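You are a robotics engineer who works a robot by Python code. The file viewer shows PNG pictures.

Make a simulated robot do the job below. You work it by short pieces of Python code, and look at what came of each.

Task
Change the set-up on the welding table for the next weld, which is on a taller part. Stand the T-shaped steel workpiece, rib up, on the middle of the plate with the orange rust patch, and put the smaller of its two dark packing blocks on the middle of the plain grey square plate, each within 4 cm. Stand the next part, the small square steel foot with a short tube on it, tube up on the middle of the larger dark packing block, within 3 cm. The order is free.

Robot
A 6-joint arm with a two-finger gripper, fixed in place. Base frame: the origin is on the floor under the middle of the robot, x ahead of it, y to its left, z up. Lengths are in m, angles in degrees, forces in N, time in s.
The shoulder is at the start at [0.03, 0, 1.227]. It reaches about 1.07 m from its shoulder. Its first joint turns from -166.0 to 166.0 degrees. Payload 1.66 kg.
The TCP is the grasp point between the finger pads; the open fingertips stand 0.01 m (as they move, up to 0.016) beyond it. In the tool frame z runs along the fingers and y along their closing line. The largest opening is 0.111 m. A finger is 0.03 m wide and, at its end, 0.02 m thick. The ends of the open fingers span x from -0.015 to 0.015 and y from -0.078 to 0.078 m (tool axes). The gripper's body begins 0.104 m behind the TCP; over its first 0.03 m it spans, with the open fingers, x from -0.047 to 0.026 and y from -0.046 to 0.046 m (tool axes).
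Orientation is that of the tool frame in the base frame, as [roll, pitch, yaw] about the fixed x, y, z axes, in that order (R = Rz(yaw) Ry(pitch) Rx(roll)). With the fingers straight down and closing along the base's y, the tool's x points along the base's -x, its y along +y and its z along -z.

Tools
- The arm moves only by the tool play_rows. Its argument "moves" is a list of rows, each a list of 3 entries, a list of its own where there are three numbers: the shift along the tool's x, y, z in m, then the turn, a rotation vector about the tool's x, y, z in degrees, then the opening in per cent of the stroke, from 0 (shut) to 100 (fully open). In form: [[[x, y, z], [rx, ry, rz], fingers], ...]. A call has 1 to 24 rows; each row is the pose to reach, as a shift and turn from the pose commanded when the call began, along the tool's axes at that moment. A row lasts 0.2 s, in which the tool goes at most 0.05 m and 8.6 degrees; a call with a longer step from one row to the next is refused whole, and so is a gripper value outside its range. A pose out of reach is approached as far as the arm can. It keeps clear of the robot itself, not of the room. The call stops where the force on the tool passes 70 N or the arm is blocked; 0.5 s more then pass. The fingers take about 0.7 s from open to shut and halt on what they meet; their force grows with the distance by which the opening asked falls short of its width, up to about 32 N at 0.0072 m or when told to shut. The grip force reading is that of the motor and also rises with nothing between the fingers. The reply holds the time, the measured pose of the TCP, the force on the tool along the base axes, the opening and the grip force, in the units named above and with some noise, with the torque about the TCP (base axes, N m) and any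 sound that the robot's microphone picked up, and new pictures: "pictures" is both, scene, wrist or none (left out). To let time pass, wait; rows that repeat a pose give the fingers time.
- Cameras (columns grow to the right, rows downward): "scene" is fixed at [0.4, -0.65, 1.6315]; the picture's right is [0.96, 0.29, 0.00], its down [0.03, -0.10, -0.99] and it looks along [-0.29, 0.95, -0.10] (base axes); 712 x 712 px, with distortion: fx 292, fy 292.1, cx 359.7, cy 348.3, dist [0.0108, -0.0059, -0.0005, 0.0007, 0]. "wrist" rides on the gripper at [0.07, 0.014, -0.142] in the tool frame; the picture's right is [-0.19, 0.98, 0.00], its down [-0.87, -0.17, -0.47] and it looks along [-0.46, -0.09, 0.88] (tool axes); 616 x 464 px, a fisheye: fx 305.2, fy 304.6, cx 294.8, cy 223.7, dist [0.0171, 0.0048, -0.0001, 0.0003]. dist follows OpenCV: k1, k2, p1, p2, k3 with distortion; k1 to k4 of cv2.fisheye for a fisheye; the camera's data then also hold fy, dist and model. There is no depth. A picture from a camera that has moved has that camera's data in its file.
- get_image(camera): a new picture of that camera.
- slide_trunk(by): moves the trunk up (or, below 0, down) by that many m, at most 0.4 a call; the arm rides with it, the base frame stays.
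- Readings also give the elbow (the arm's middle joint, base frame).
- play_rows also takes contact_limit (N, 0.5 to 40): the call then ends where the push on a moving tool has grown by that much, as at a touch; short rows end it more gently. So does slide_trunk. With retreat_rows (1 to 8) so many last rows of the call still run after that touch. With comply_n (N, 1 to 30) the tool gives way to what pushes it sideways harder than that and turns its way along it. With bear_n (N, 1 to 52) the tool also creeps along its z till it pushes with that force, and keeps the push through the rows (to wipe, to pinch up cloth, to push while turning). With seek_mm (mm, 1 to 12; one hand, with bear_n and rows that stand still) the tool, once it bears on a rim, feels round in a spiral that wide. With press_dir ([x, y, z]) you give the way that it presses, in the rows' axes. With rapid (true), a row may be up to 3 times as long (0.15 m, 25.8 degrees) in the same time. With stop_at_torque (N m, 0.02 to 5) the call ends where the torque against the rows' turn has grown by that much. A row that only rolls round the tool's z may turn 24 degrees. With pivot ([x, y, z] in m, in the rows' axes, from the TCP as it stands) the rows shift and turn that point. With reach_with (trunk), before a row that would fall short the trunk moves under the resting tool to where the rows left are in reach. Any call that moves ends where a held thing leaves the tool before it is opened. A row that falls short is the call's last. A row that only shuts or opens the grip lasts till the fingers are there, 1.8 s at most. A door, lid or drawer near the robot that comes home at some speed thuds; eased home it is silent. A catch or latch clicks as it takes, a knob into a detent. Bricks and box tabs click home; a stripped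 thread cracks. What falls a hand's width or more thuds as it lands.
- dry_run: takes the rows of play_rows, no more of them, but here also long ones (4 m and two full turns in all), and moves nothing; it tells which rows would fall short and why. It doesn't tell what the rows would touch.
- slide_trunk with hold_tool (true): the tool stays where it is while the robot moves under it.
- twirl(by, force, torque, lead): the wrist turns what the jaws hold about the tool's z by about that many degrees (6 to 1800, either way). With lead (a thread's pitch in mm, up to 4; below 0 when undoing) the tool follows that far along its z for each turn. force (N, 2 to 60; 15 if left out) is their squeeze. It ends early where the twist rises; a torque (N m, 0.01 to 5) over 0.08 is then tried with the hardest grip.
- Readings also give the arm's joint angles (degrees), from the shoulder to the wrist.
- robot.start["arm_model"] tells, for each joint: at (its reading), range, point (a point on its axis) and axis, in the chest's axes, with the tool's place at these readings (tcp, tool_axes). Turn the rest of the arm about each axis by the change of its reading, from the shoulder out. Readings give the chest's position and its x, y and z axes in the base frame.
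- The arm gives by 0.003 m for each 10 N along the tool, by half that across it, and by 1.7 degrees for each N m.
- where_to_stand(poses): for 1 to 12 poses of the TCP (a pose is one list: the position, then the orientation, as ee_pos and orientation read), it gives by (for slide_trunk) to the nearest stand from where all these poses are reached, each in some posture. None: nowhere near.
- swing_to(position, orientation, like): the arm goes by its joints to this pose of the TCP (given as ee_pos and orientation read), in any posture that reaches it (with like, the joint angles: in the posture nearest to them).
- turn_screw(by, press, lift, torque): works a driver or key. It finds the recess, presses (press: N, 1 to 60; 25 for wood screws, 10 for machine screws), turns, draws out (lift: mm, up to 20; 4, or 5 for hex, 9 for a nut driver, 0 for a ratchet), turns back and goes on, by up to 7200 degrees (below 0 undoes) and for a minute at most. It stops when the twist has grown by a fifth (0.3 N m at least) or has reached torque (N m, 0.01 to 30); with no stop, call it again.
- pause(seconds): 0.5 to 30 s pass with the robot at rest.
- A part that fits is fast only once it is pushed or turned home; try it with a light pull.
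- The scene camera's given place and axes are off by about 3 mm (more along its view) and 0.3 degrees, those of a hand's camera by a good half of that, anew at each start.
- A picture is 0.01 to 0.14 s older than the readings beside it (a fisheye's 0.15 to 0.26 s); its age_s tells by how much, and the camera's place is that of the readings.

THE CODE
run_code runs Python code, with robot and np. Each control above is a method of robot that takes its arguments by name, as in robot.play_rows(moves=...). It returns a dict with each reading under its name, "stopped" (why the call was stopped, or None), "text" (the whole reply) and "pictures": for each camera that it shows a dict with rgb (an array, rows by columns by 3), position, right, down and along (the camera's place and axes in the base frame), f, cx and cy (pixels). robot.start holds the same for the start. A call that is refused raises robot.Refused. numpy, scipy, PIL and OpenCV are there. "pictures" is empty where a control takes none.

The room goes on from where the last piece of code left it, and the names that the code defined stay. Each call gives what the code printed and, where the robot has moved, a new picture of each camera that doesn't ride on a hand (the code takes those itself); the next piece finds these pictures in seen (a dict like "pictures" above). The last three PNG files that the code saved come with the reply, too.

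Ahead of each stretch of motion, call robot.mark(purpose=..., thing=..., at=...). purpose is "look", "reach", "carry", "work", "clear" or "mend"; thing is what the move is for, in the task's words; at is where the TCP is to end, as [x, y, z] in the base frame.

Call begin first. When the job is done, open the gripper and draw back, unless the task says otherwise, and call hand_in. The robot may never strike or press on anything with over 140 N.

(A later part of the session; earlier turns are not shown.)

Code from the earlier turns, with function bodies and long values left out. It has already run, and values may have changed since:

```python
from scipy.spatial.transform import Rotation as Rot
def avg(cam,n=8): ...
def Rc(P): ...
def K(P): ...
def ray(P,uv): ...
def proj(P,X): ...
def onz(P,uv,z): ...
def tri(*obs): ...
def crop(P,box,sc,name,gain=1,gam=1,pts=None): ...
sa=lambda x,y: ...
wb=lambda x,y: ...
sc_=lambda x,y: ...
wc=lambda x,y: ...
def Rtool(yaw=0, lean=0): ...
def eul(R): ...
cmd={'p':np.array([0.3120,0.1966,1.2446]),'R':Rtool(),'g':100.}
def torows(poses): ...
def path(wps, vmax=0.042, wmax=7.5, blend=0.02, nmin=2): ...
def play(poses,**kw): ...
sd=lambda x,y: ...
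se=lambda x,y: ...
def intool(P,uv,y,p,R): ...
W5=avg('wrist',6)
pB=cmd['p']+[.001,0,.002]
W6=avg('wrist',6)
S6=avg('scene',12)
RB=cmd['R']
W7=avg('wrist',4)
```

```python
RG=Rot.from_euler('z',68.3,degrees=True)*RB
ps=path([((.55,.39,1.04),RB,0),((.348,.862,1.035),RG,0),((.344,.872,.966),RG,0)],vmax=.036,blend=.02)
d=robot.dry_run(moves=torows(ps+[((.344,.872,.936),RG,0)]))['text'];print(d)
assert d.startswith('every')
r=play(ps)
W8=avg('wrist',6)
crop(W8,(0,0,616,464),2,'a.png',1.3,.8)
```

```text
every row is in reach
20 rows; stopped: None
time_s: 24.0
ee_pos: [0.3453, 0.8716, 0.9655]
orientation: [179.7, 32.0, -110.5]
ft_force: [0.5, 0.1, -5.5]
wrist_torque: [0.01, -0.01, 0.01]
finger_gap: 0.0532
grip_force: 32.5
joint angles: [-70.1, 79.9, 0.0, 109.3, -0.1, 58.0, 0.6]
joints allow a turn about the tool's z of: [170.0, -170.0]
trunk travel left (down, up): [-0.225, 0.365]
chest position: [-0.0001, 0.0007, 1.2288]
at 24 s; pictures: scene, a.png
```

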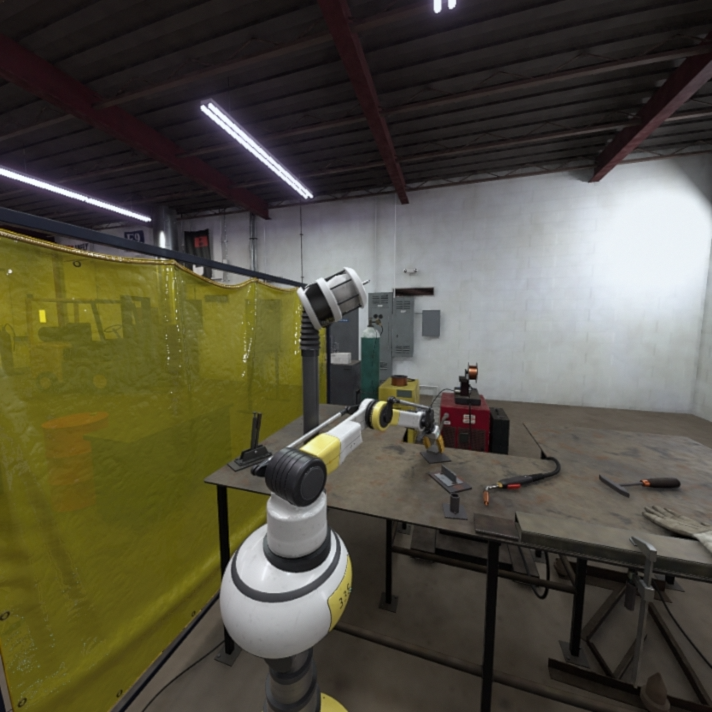

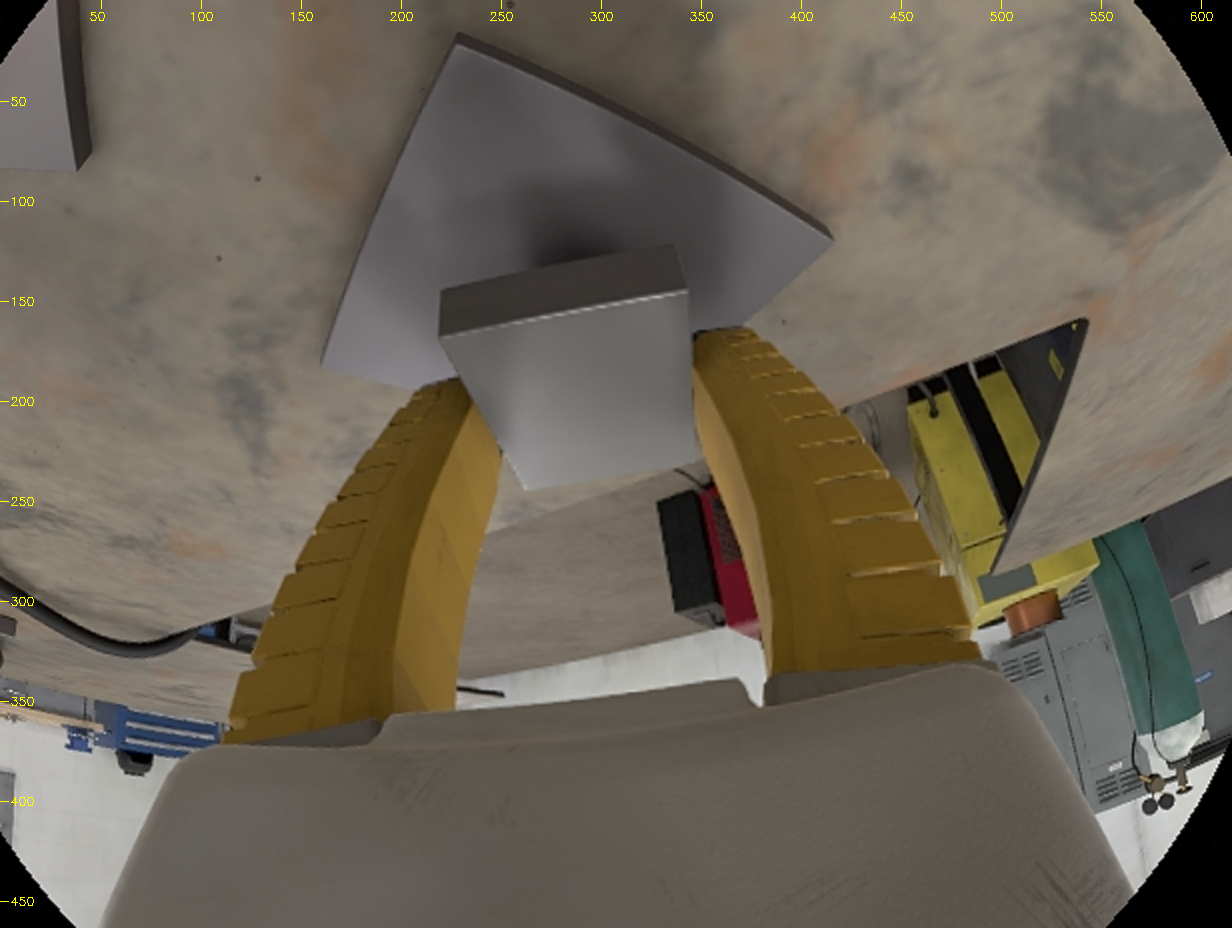

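```python
c=[onz(W8,wb(*p),.918) for p in [(321,366),(458,42),(834,240)]];print(c)
g=(c[0]+c[2])/2;print(g)
assert np.linalg.norm(g[:2]-[.344,.872])<.012
ps=[((g[0]-.001,g[1]-.001,z),RG,0) for z in (.955,.946,.941,.937,.934)]
print(robot.dry_run(moves=torows(ps))['text'])
r=play(ps,contact_limit=5)
W9=avg('wrist',4)
crop(W9,(0,0,616,464),2,'a.png',1.3,.8)
# tube measure
rim=[onz(W5,wb(*p),.976) for p in [(908,20),(925,88),(965,123),(1015,135),(1075,118),(1120,70),(1145,20)]]
rim=np.array(rim)[:,:2];sol=np.linalg.lstsq(np.c_[2*rim,np.ones(len(rim))],(rim**2).sum(1),rcond=None)[0];print('tube',sol[:2],np.sqrt(sol[2]+sol[:2]@sol[:2]))
```

```text
[array([0.42907252, 0.8428355 , 0.918     ]), array([0.32258687, 0.7853658 , 0.918     ]), array([0.26533406, 0.89065477, 0.918     ])]
[0.34720329 0.86674513 0.918     ]
every row is in reach
5 rows; stopped: stopped in row 5: the force on the tool changed by as much as was asked; the commanded pose now lies on the row's line, as far along as the tool got
time_s: 25.9
ee_pos: [0.3472, 0.866, 0.9439]
orientation: [179.7, 32.0, -110.5]
ft_force: [-0.2, 0.4, -4.0]
wrist_torque: [-0.01, -0.07, -0.02]
finger_gap: 0.0532
grip_force: 32.0
joint angles: [-69.8, 80.8, 0.0, 112.3, 0.1, 57.9, 0.2]
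joints allow a turn about the tool's z of: [170.0, -170.0]
trunk travel left (down, up): [-0.225, 0.365]
chest position: [-0.0001, 0.0008, 1.2287]
stopped in row 5: the force on the tool changed by as much as was asked; the commanded pose now lies on the row's line, as far along as the tool got
tube [0.43720198 0.44451816] 0.016894881895765435
at 26 s; pictures: scene, a.png
```

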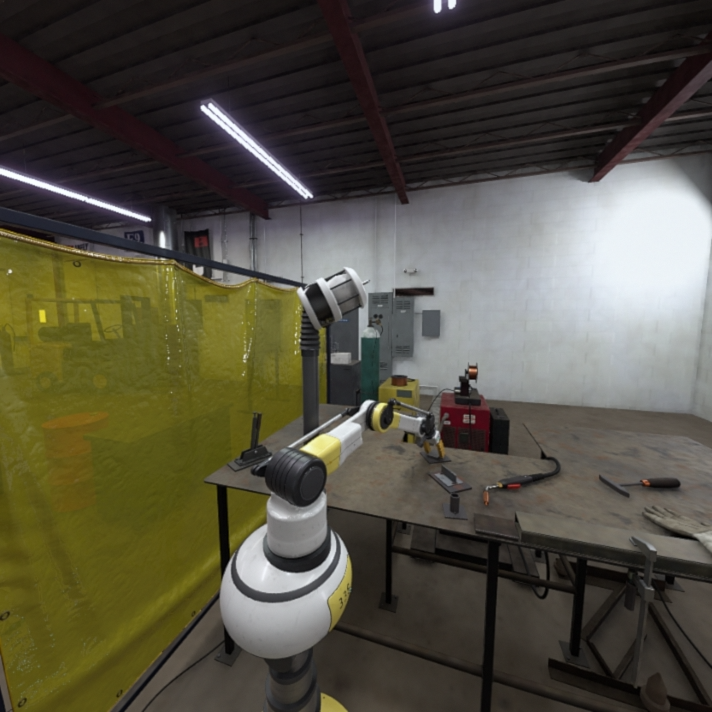

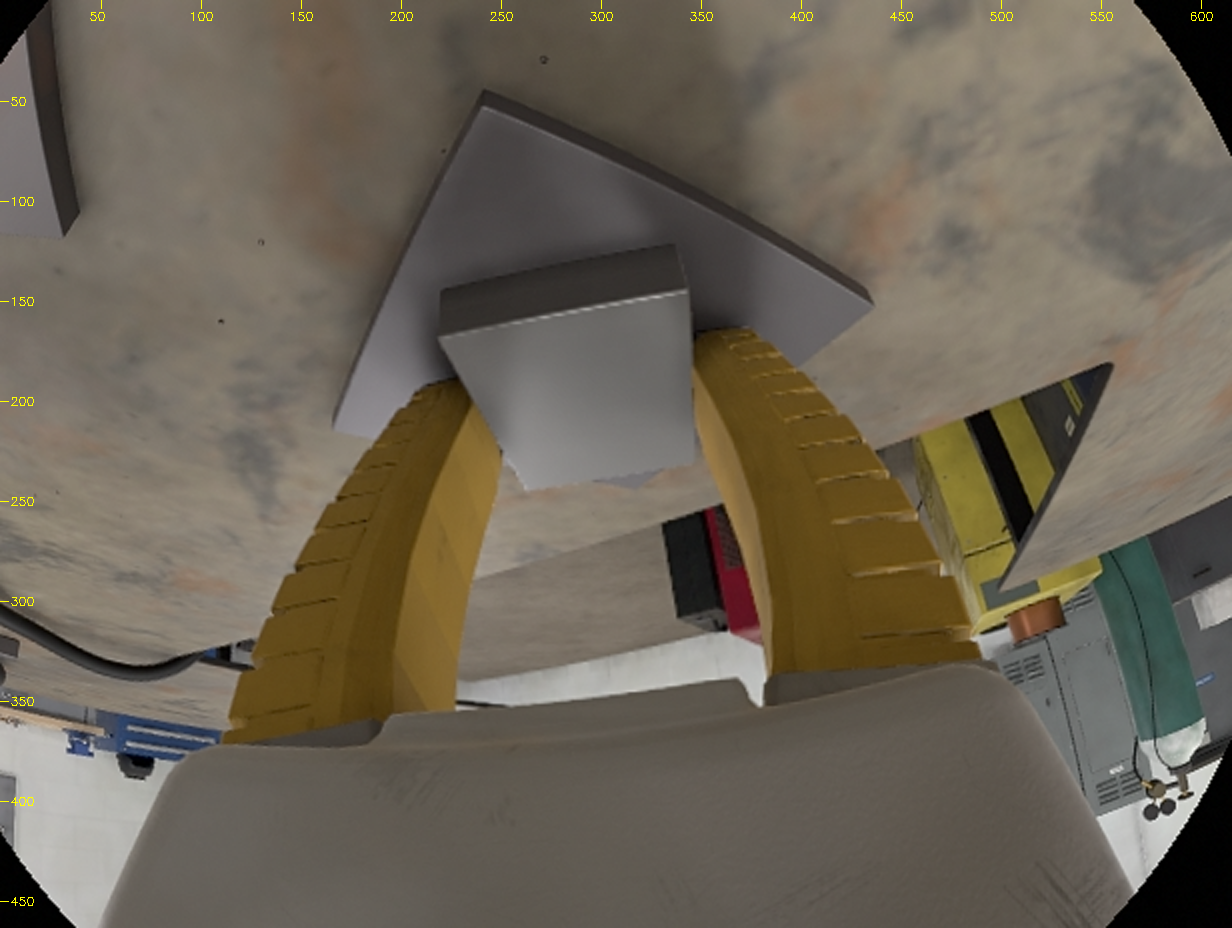

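```python
robot.mark(purpose='clear',thing='smaller dark packing block',at=[.338,.84,1.02])
r=play([(cmd['p']-[0,0,.001],cmd['R'],72)])
W10=avg('wrist',4)
crop(W10,(0,0,616,464),2,'b.png',1.3,.8)
robot.mark(purpose='reach',thing='small square steel foot with a short tube',at=[.434,.443,.957])
ps=path([((.338,.84,1.04),RG,72),((.432,.45,1.05),Rtool(45),62),((.434,.443,1.015),Rtool(45),62)],blend=.018)
d=robot.dry_run(moves=torows(ps))['text'];print(d)
assert d.startswith('every')
r=play(ps)
W11=avg('wrist',6)
crop(W11,(0,0,616,464),2,'a.png',1.3,.8,[[.434,.443,.977]])
```

```text
1 rows; stopped: None
time_s: 26.8
ee_pos: [0.3482, 0.8646, 0.9432]
orientation: [179.8, 32.0, -110.5]
ft_force: [0.2, 0.2, -0.1]
wrist_torque: [0.0, 0.02, -0.01]
finger_gap: 0.0802
grip_force: 1.0
joint angles: [-69.8, 81.0, 0.0, 112.4, 0.1, 58.0, 0.1]
joints allow a turn about the tool's z of: [170.0, -170.0]
trunk travel left (down, up): [-0.225, 0.365]
chest position: [-0.0003, 0.0003, 1.2288]
every row is in reach
15 rows; stopped: None
time_s: 30.3
ee_pos: [0.4354, 0.4424, 1.0127]
orientation: [-179.9, 0.2, -134.8]
ft_force: [0.1, 0.2, -0.7]
wrist_torque: [-0.03, 0.04, -0.01]
finger_gap: 0.0699
grip_force: 1.1
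joint angles: [-47.4, 42.2, 0.0, 134.3, -0.1, 89.8, 2.2]
joints allow a turn about the tool's z of: [170.0, -170.0]
trunk travel left (down, up): [-0.225, 0.365]
chest position: [-0.0002, 0.0004, 1.2288]
at 30 s; pictures: scene, b.png, a.png
```

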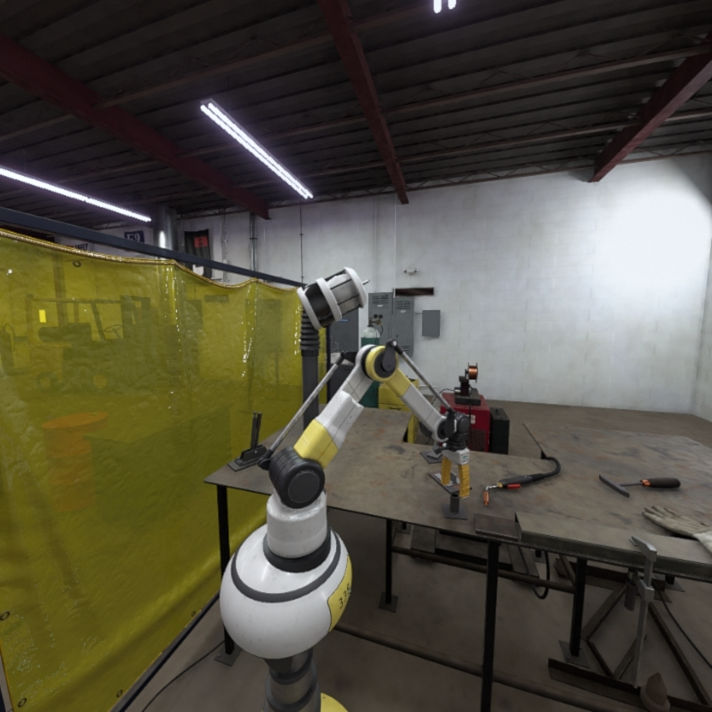

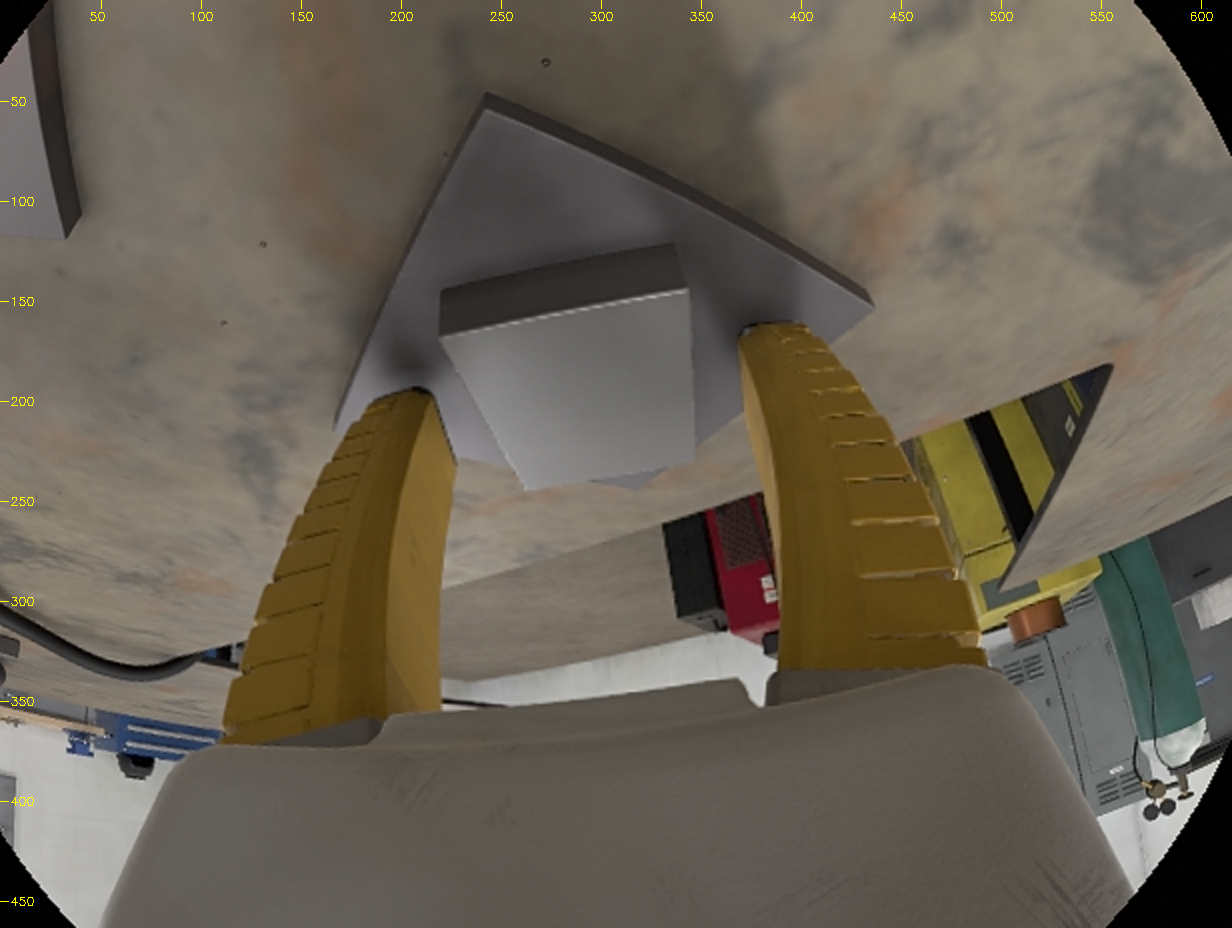

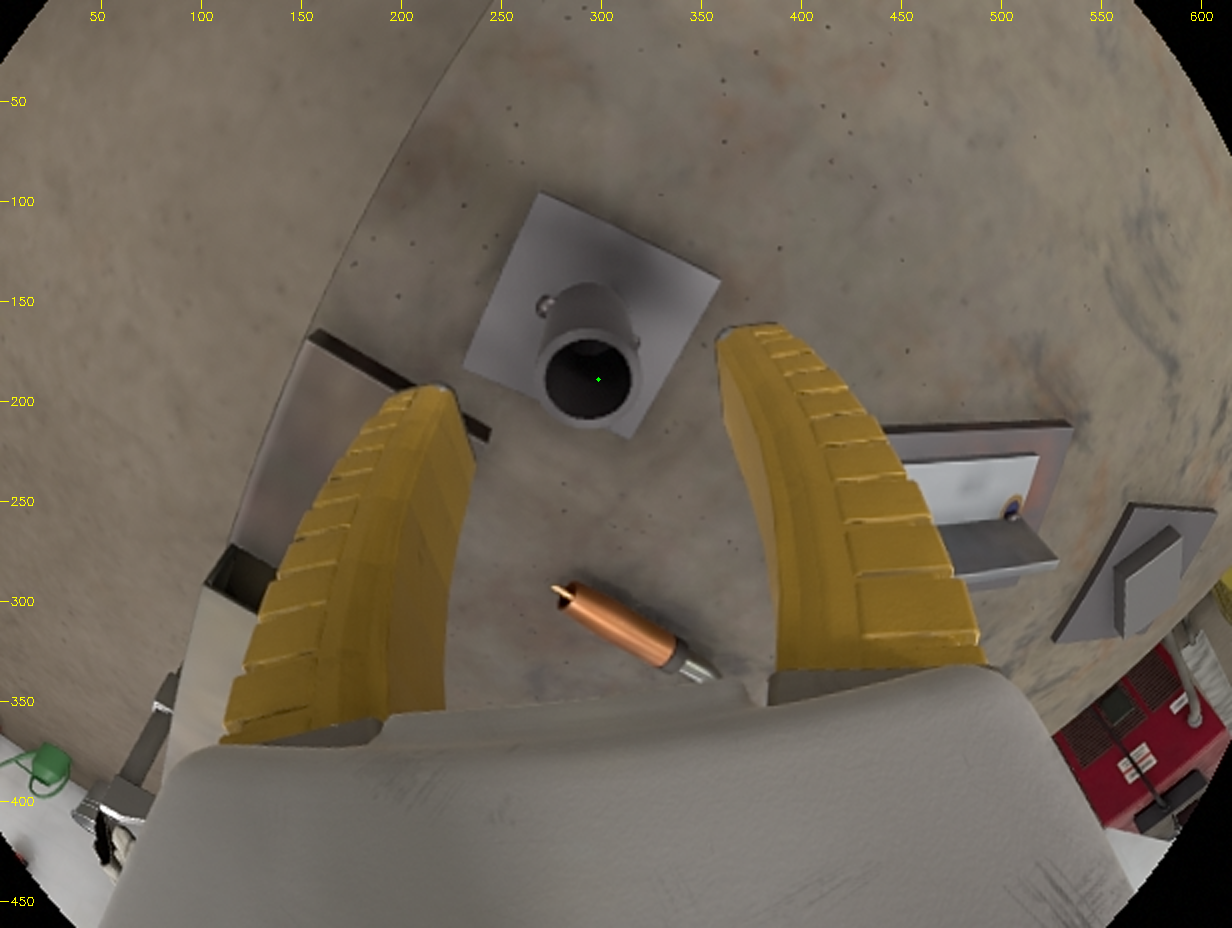

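```python
t=onz(W11,wb(588,378),.977);fc=np.array([onz(W11,wb(*p),.917) for p in [(540,192),(463,366),(629,438),(721,281)]]);print(t,fc,fc.mean(0))
pF=np.array([(t[0]+fc.mean(0)[0])/2,(t[1]+fc.mean(0)[1])/2,.957]);print(pF)
assert np.linalg.norm(pF[:2]-[.435,.443])<.007
cmd['p']=np.array([.435,.4425,1.0135])
robot.mark(purpose='reach',thing='small square steel foot with a short tube',at=pF.round(4).tolist())
r=play(path([(pF,Rtool(45),52)],vmax=.028)+[(pF,Rtool(45),0)])
W12=avg('wrist',4)
crop(W12,(0,0,616,464),2,'a.png',1.3,.8)
```

```text
[0.4355345  0.44015188 0.977     ] [[0.40171483 0.39489239 0.917     ]
 [0.48020579 0.40642087 0.917     ]
 [0.4688519  0.48420309 0.917     ]
 [0.39026387 0.47344718 0.917     ]] [0.4352591  0.43974088 0.917     ]
[0.4353968  0.43994638 0.957     ]
5 rows; stopped: None
time_s: 32.5
ee_pos: [0.4359, 0.4399, 0.9578]
orientation: [-179.9, 0.2, -135.0]
ft_force: [0.7, 0.6, 3.6]
wrist_torque: [-0.04, -0.07, -0.1]
finger_gap: 0.0258
grip_force: 33.9
joint angles: [-47.3, 48.4, 0.0, 140.9, -0.2, 89.7, 2.3]
joints allow a turn about the tool's z of: [170.0, -170.0]
trunk travel left (down, up): [-0.225, 0.365]
chest position: [-0.0004, 0.0001, 1.2288]
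at 33 s; pictures: scene, a.png
```

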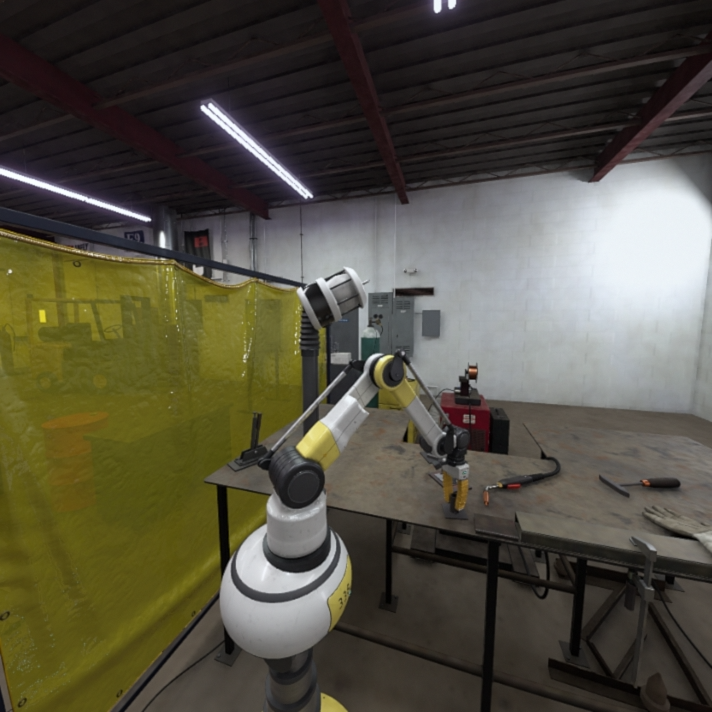

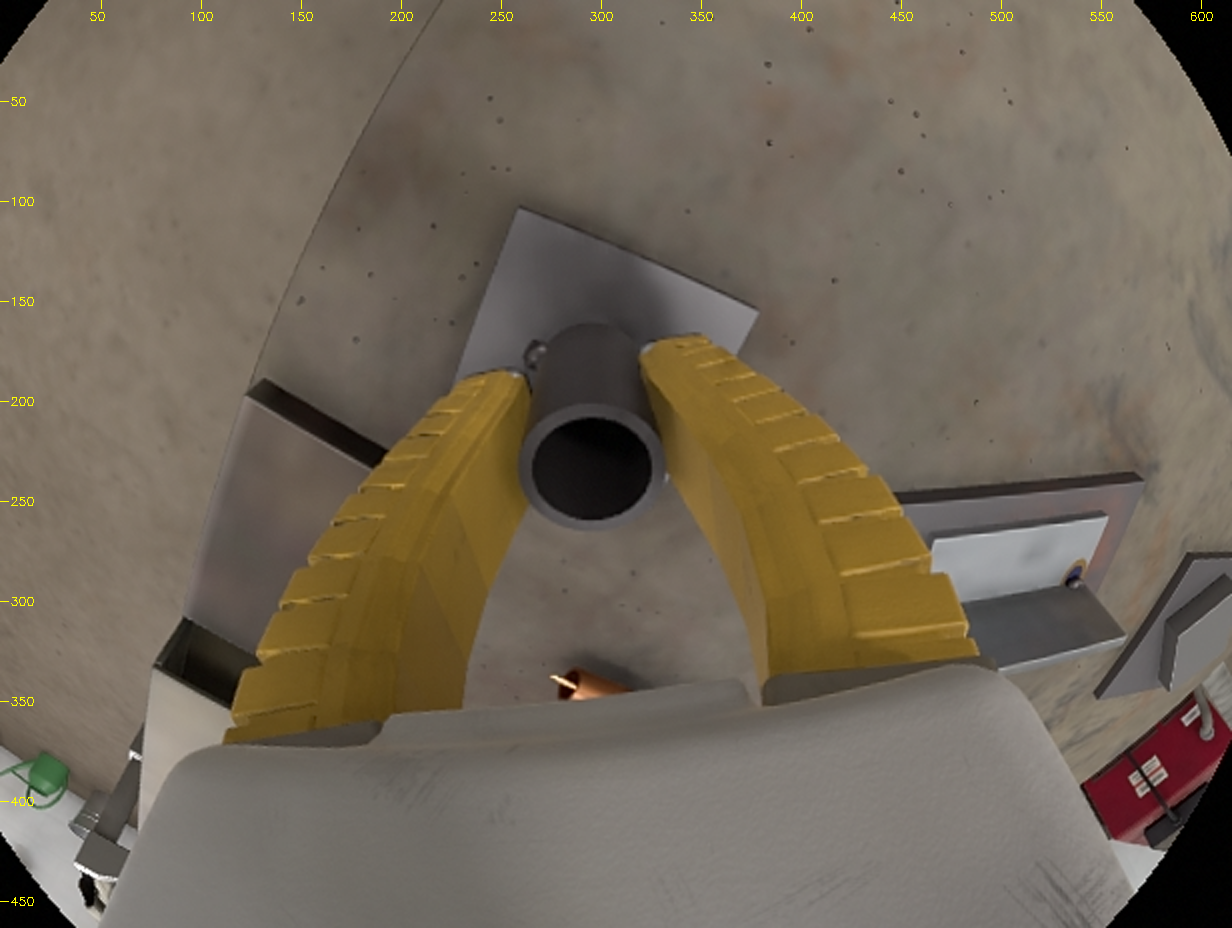

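```python
robot.mark(purpose='carry',thing='small square steel foot with a short tube',at=[.566,.391,.972])
RF=Rtool(37)
r=play(path([((pF[0],pF[1],1.015),Rtool(45),0),((.566,.391,1.015),RF,0),((.566,.391,.985),RF,0)],vmax=.034,blend=.012))
assert not r['stopped'] and r['finger_gap']>.02
r=play([((.566,.391,z),RF,0) for z in (.977,.971,.967,.963)],contact_limit=4)
W13=avg('wrist',4)
crop(W13,(0,0,616,464),2,'a.png',1.3,.8)
```

```text
9 rows; stopped: None
time_s: 34.7
ee_pos: [0.5691, 0.3912, 0.9878]
orientation: [179.7, 0.3, -142.8]
ft_force: [0.4, -0.2, -3.6]
wrist_torque: [0.0, -0.01, -0.02]
finger_gap: 0.0247
grip_force: 33.9
joint angles: [-36.0, 52.5, 0.0, 129.3, 0.2, 89.7, -1.2]
joints allow a turn about the tool's z of: [170.0, -170.0]
trunk travel left (down, up): [-0.225, 0.365]
chest position: [0.0, 0.0004, 1.2287]
4 rows; stopped: stopped in row 4: the force on the tool changed by as much as was asked; the commanded pose now lies on the row's line, as far along as the tool got
time_s: 36.1
ee_pos: [0.5679, 0.3917, 0.974]
orientation: [179.9, 0.3, -142.9]
ft_force: [0.0, -0.4, -1.7]
wrist_torque: [-0.11, -0.01, 0.01]
finger_gap: 0.0251
grip_force: 33.3
joint angles: [-36.1, 53.6, 0.0, 130.6, 0.0, 89.7, -1.1]
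joints allow a turn about the tool's z of: [170.0, -170.0]
trunk travel left (down, up): [-0.225, 0.365]
chest position: [-0.0003, 0.0004, 1.2287]
stopped in row 4: the force on the tool changed by as much as was asked; the commanded pose now lies on the row's line, as far along as the tool got
at 36 s; pictures: scene, a.png
```

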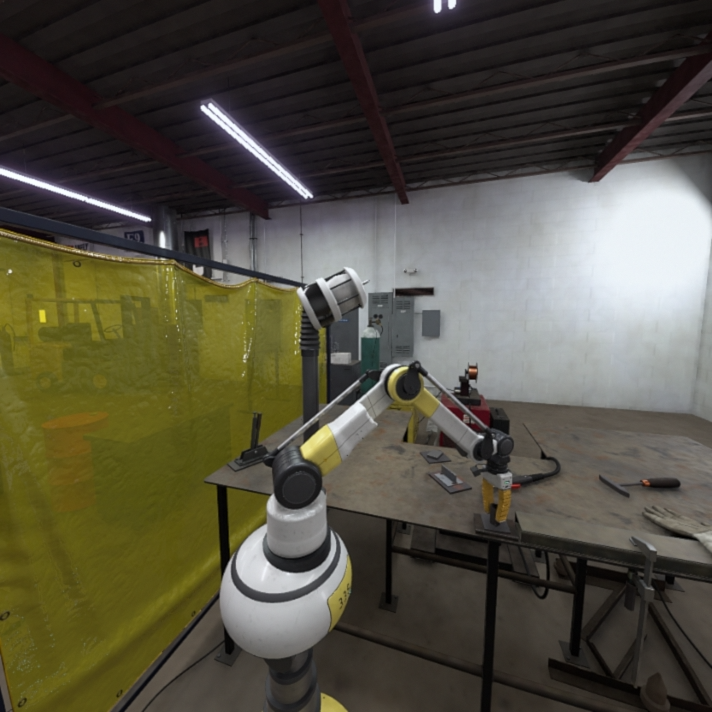

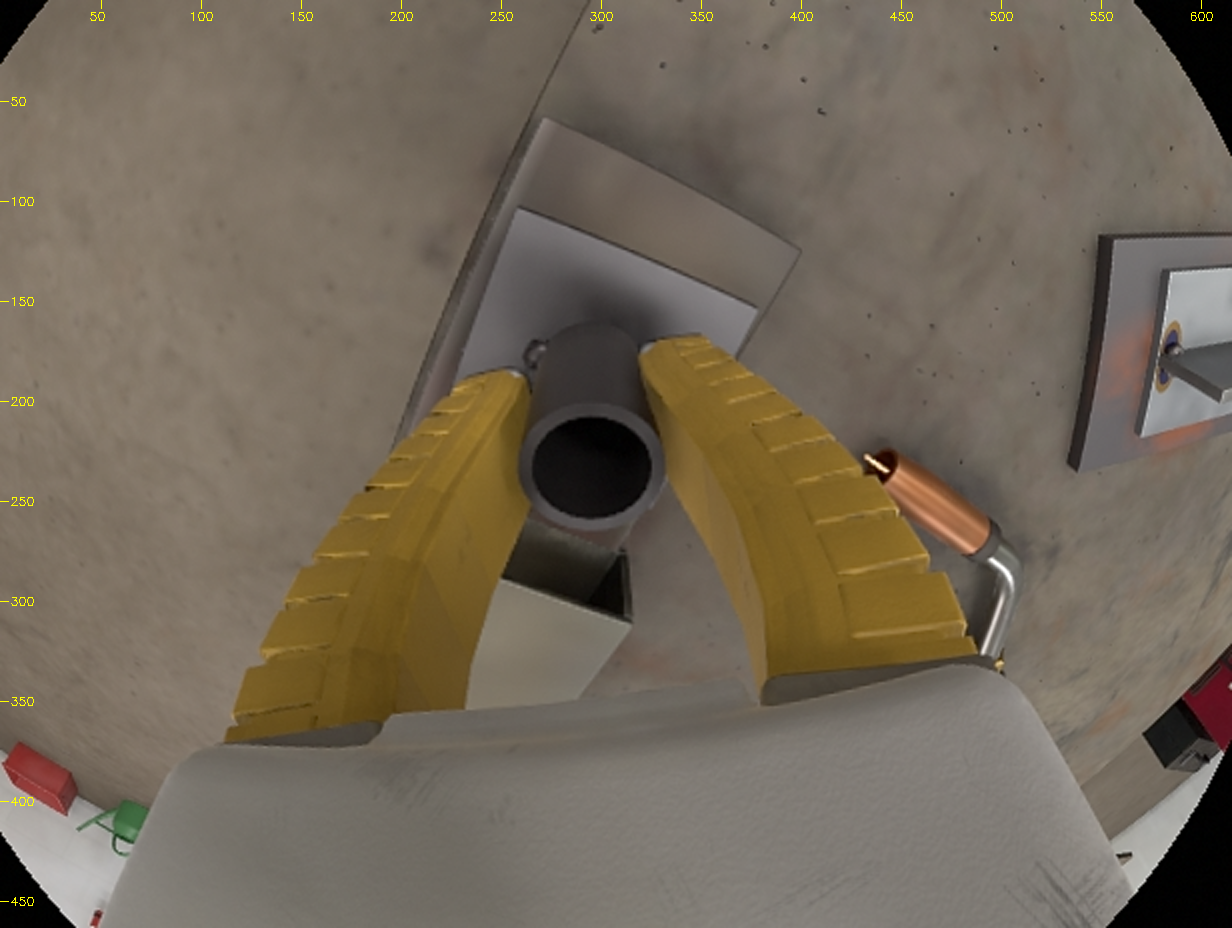

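```python
robot.mark(purpose='clear',thing='small square steel foot with a short tube',at=[.52,.39,1.14])
p=cmd['p'].copy();R=cmd['R'];cmd['g']=58
r=play([(p-[0,0,.001],R,58)]+path([(p+[0,0,.08],R,75),((.52,.39,1.14),R,100)]))
W14=avg('wrist',8);S14=avg('scene',16)
crop(W14,(0,0,616,464),2,'a.png',1.3,.8)
crop(S14,(405,435,570,550),7,'b.png',1.6,.8)
```

```text
7 rows; stopped: None
time_s: 38.0
ee_pos: [0.5194, 0.391, 1.1405]
orientation: [-180.0, 0.2, -142.9]
ft_force: [1.3, 0.1, -0.7]
wrist_torque: [-0.01, -0.01, -0.01]
finger_gap: 0.1104
grip_force: 0.1
joint angles: [-38.7, 34.4, 0.0, 115.0, -0.1, 89.8, 1.5]
joints allow a turn about the tool's z of: [170.0, -170.0]
trunk travel left (down, up): [-0.225, 0.365]
chest position: [-0.0002, 0.0002, 1.2287]
at 38 s; pictures: scene, a.png, b.png
```

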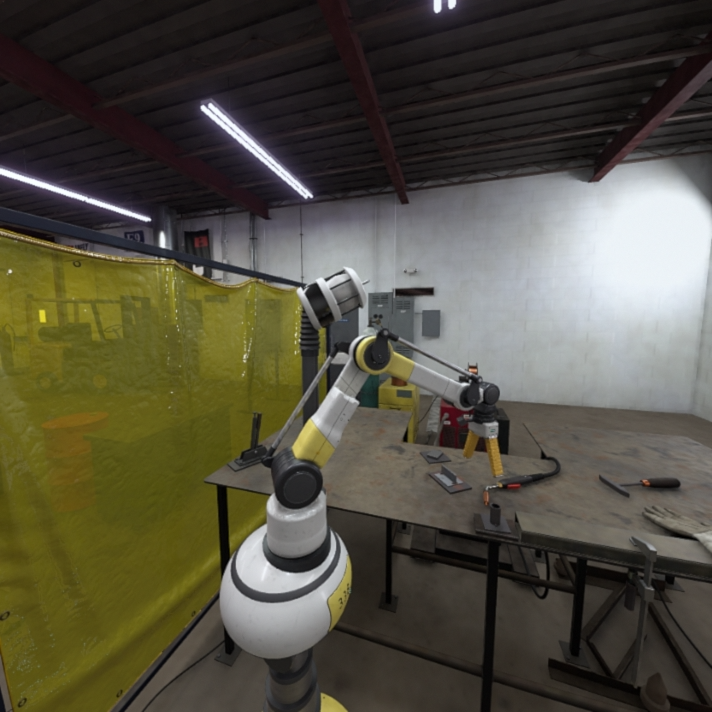

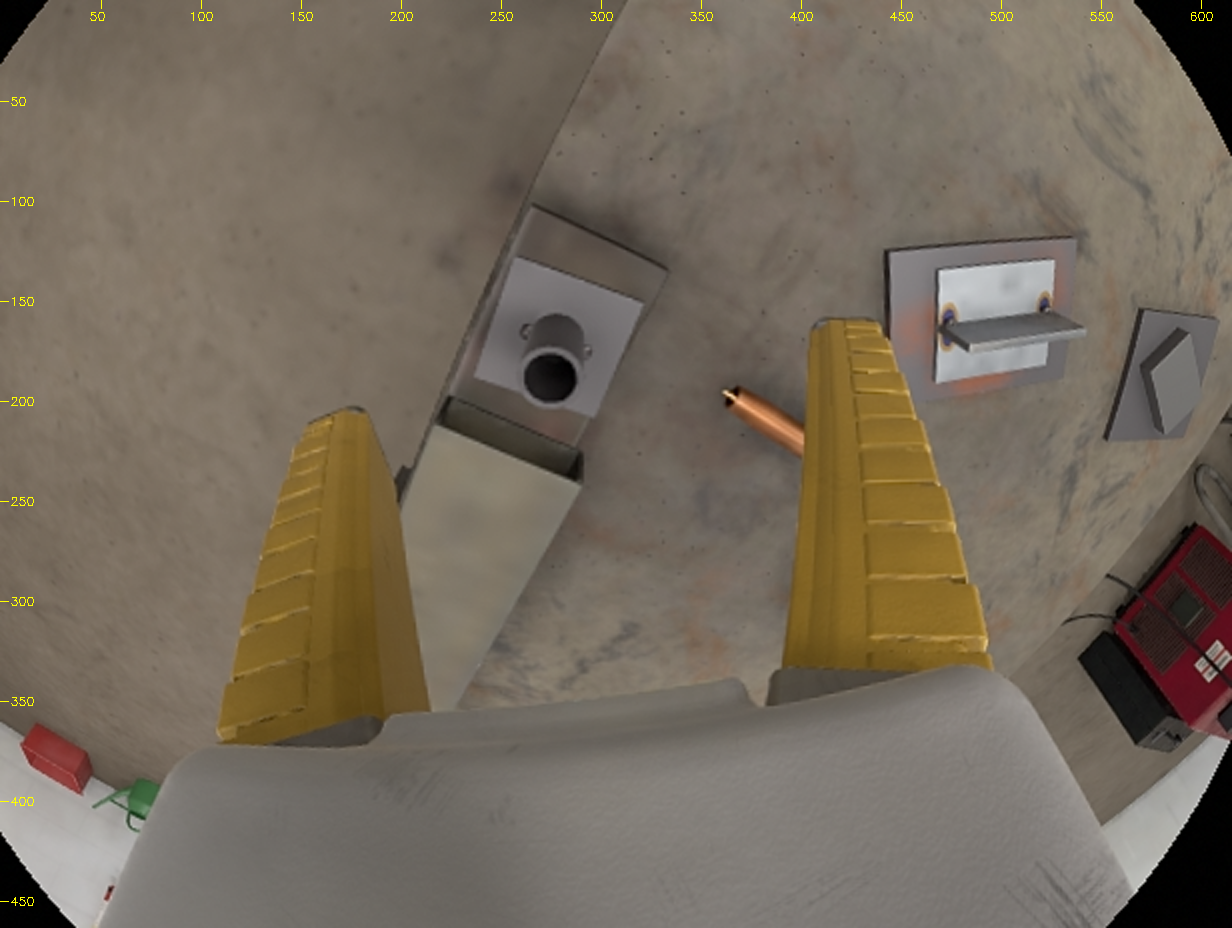

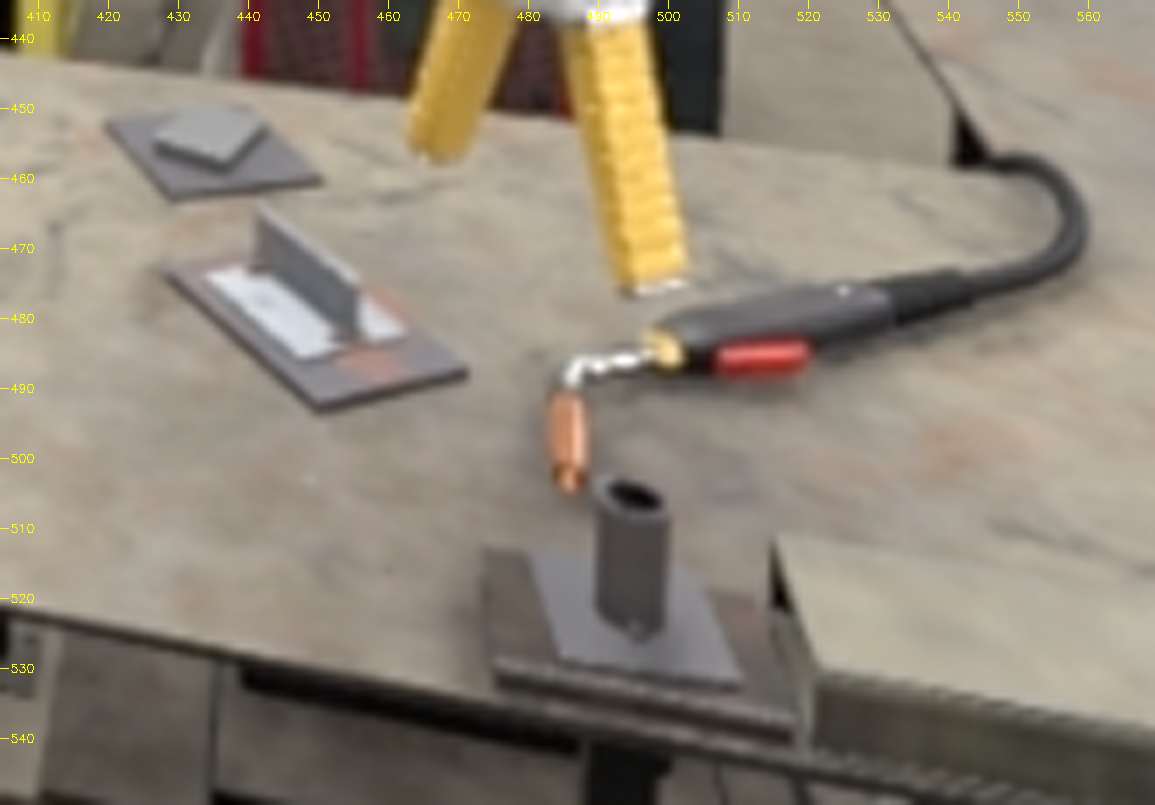

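```python
m=lambda pts,z:np.mean([onz(W14,wb(*p),z) for p in pts],0)[:2]
for n,a,b in [('foot',m([(517,257),(643,301),(595,417),(474,377)],.931),m([(533,206),(668,270),(577,446),(449,396)],.9265)),
 ('T',m([(939,269),(1054,260),(1046,364),(937,383)],.926),m([(889,251),(1064,378)],.92)),
 ('block',m([(1188,331),(1201,383),(1164,432),(1151,378)],.933),m([(1141,309),(1217,319),(1184,437),(1108,440)],.918))]: print(n,a.round(3),b.round(3),round(np.linalg.norm(a-b)*1000,1),'mm')
```

```text
foot [0.566 0.392] [0.565 0.389] 2.8 mm
T [0.411 0.651] [0.415 0.649] 3.8 mm
block [0.342 0.864] [0.344 0.867] 4.1 mm
at 38 s; pictures: none, as the robot has not moved
```

Request:
hand_in()

```text
Handed in.
```

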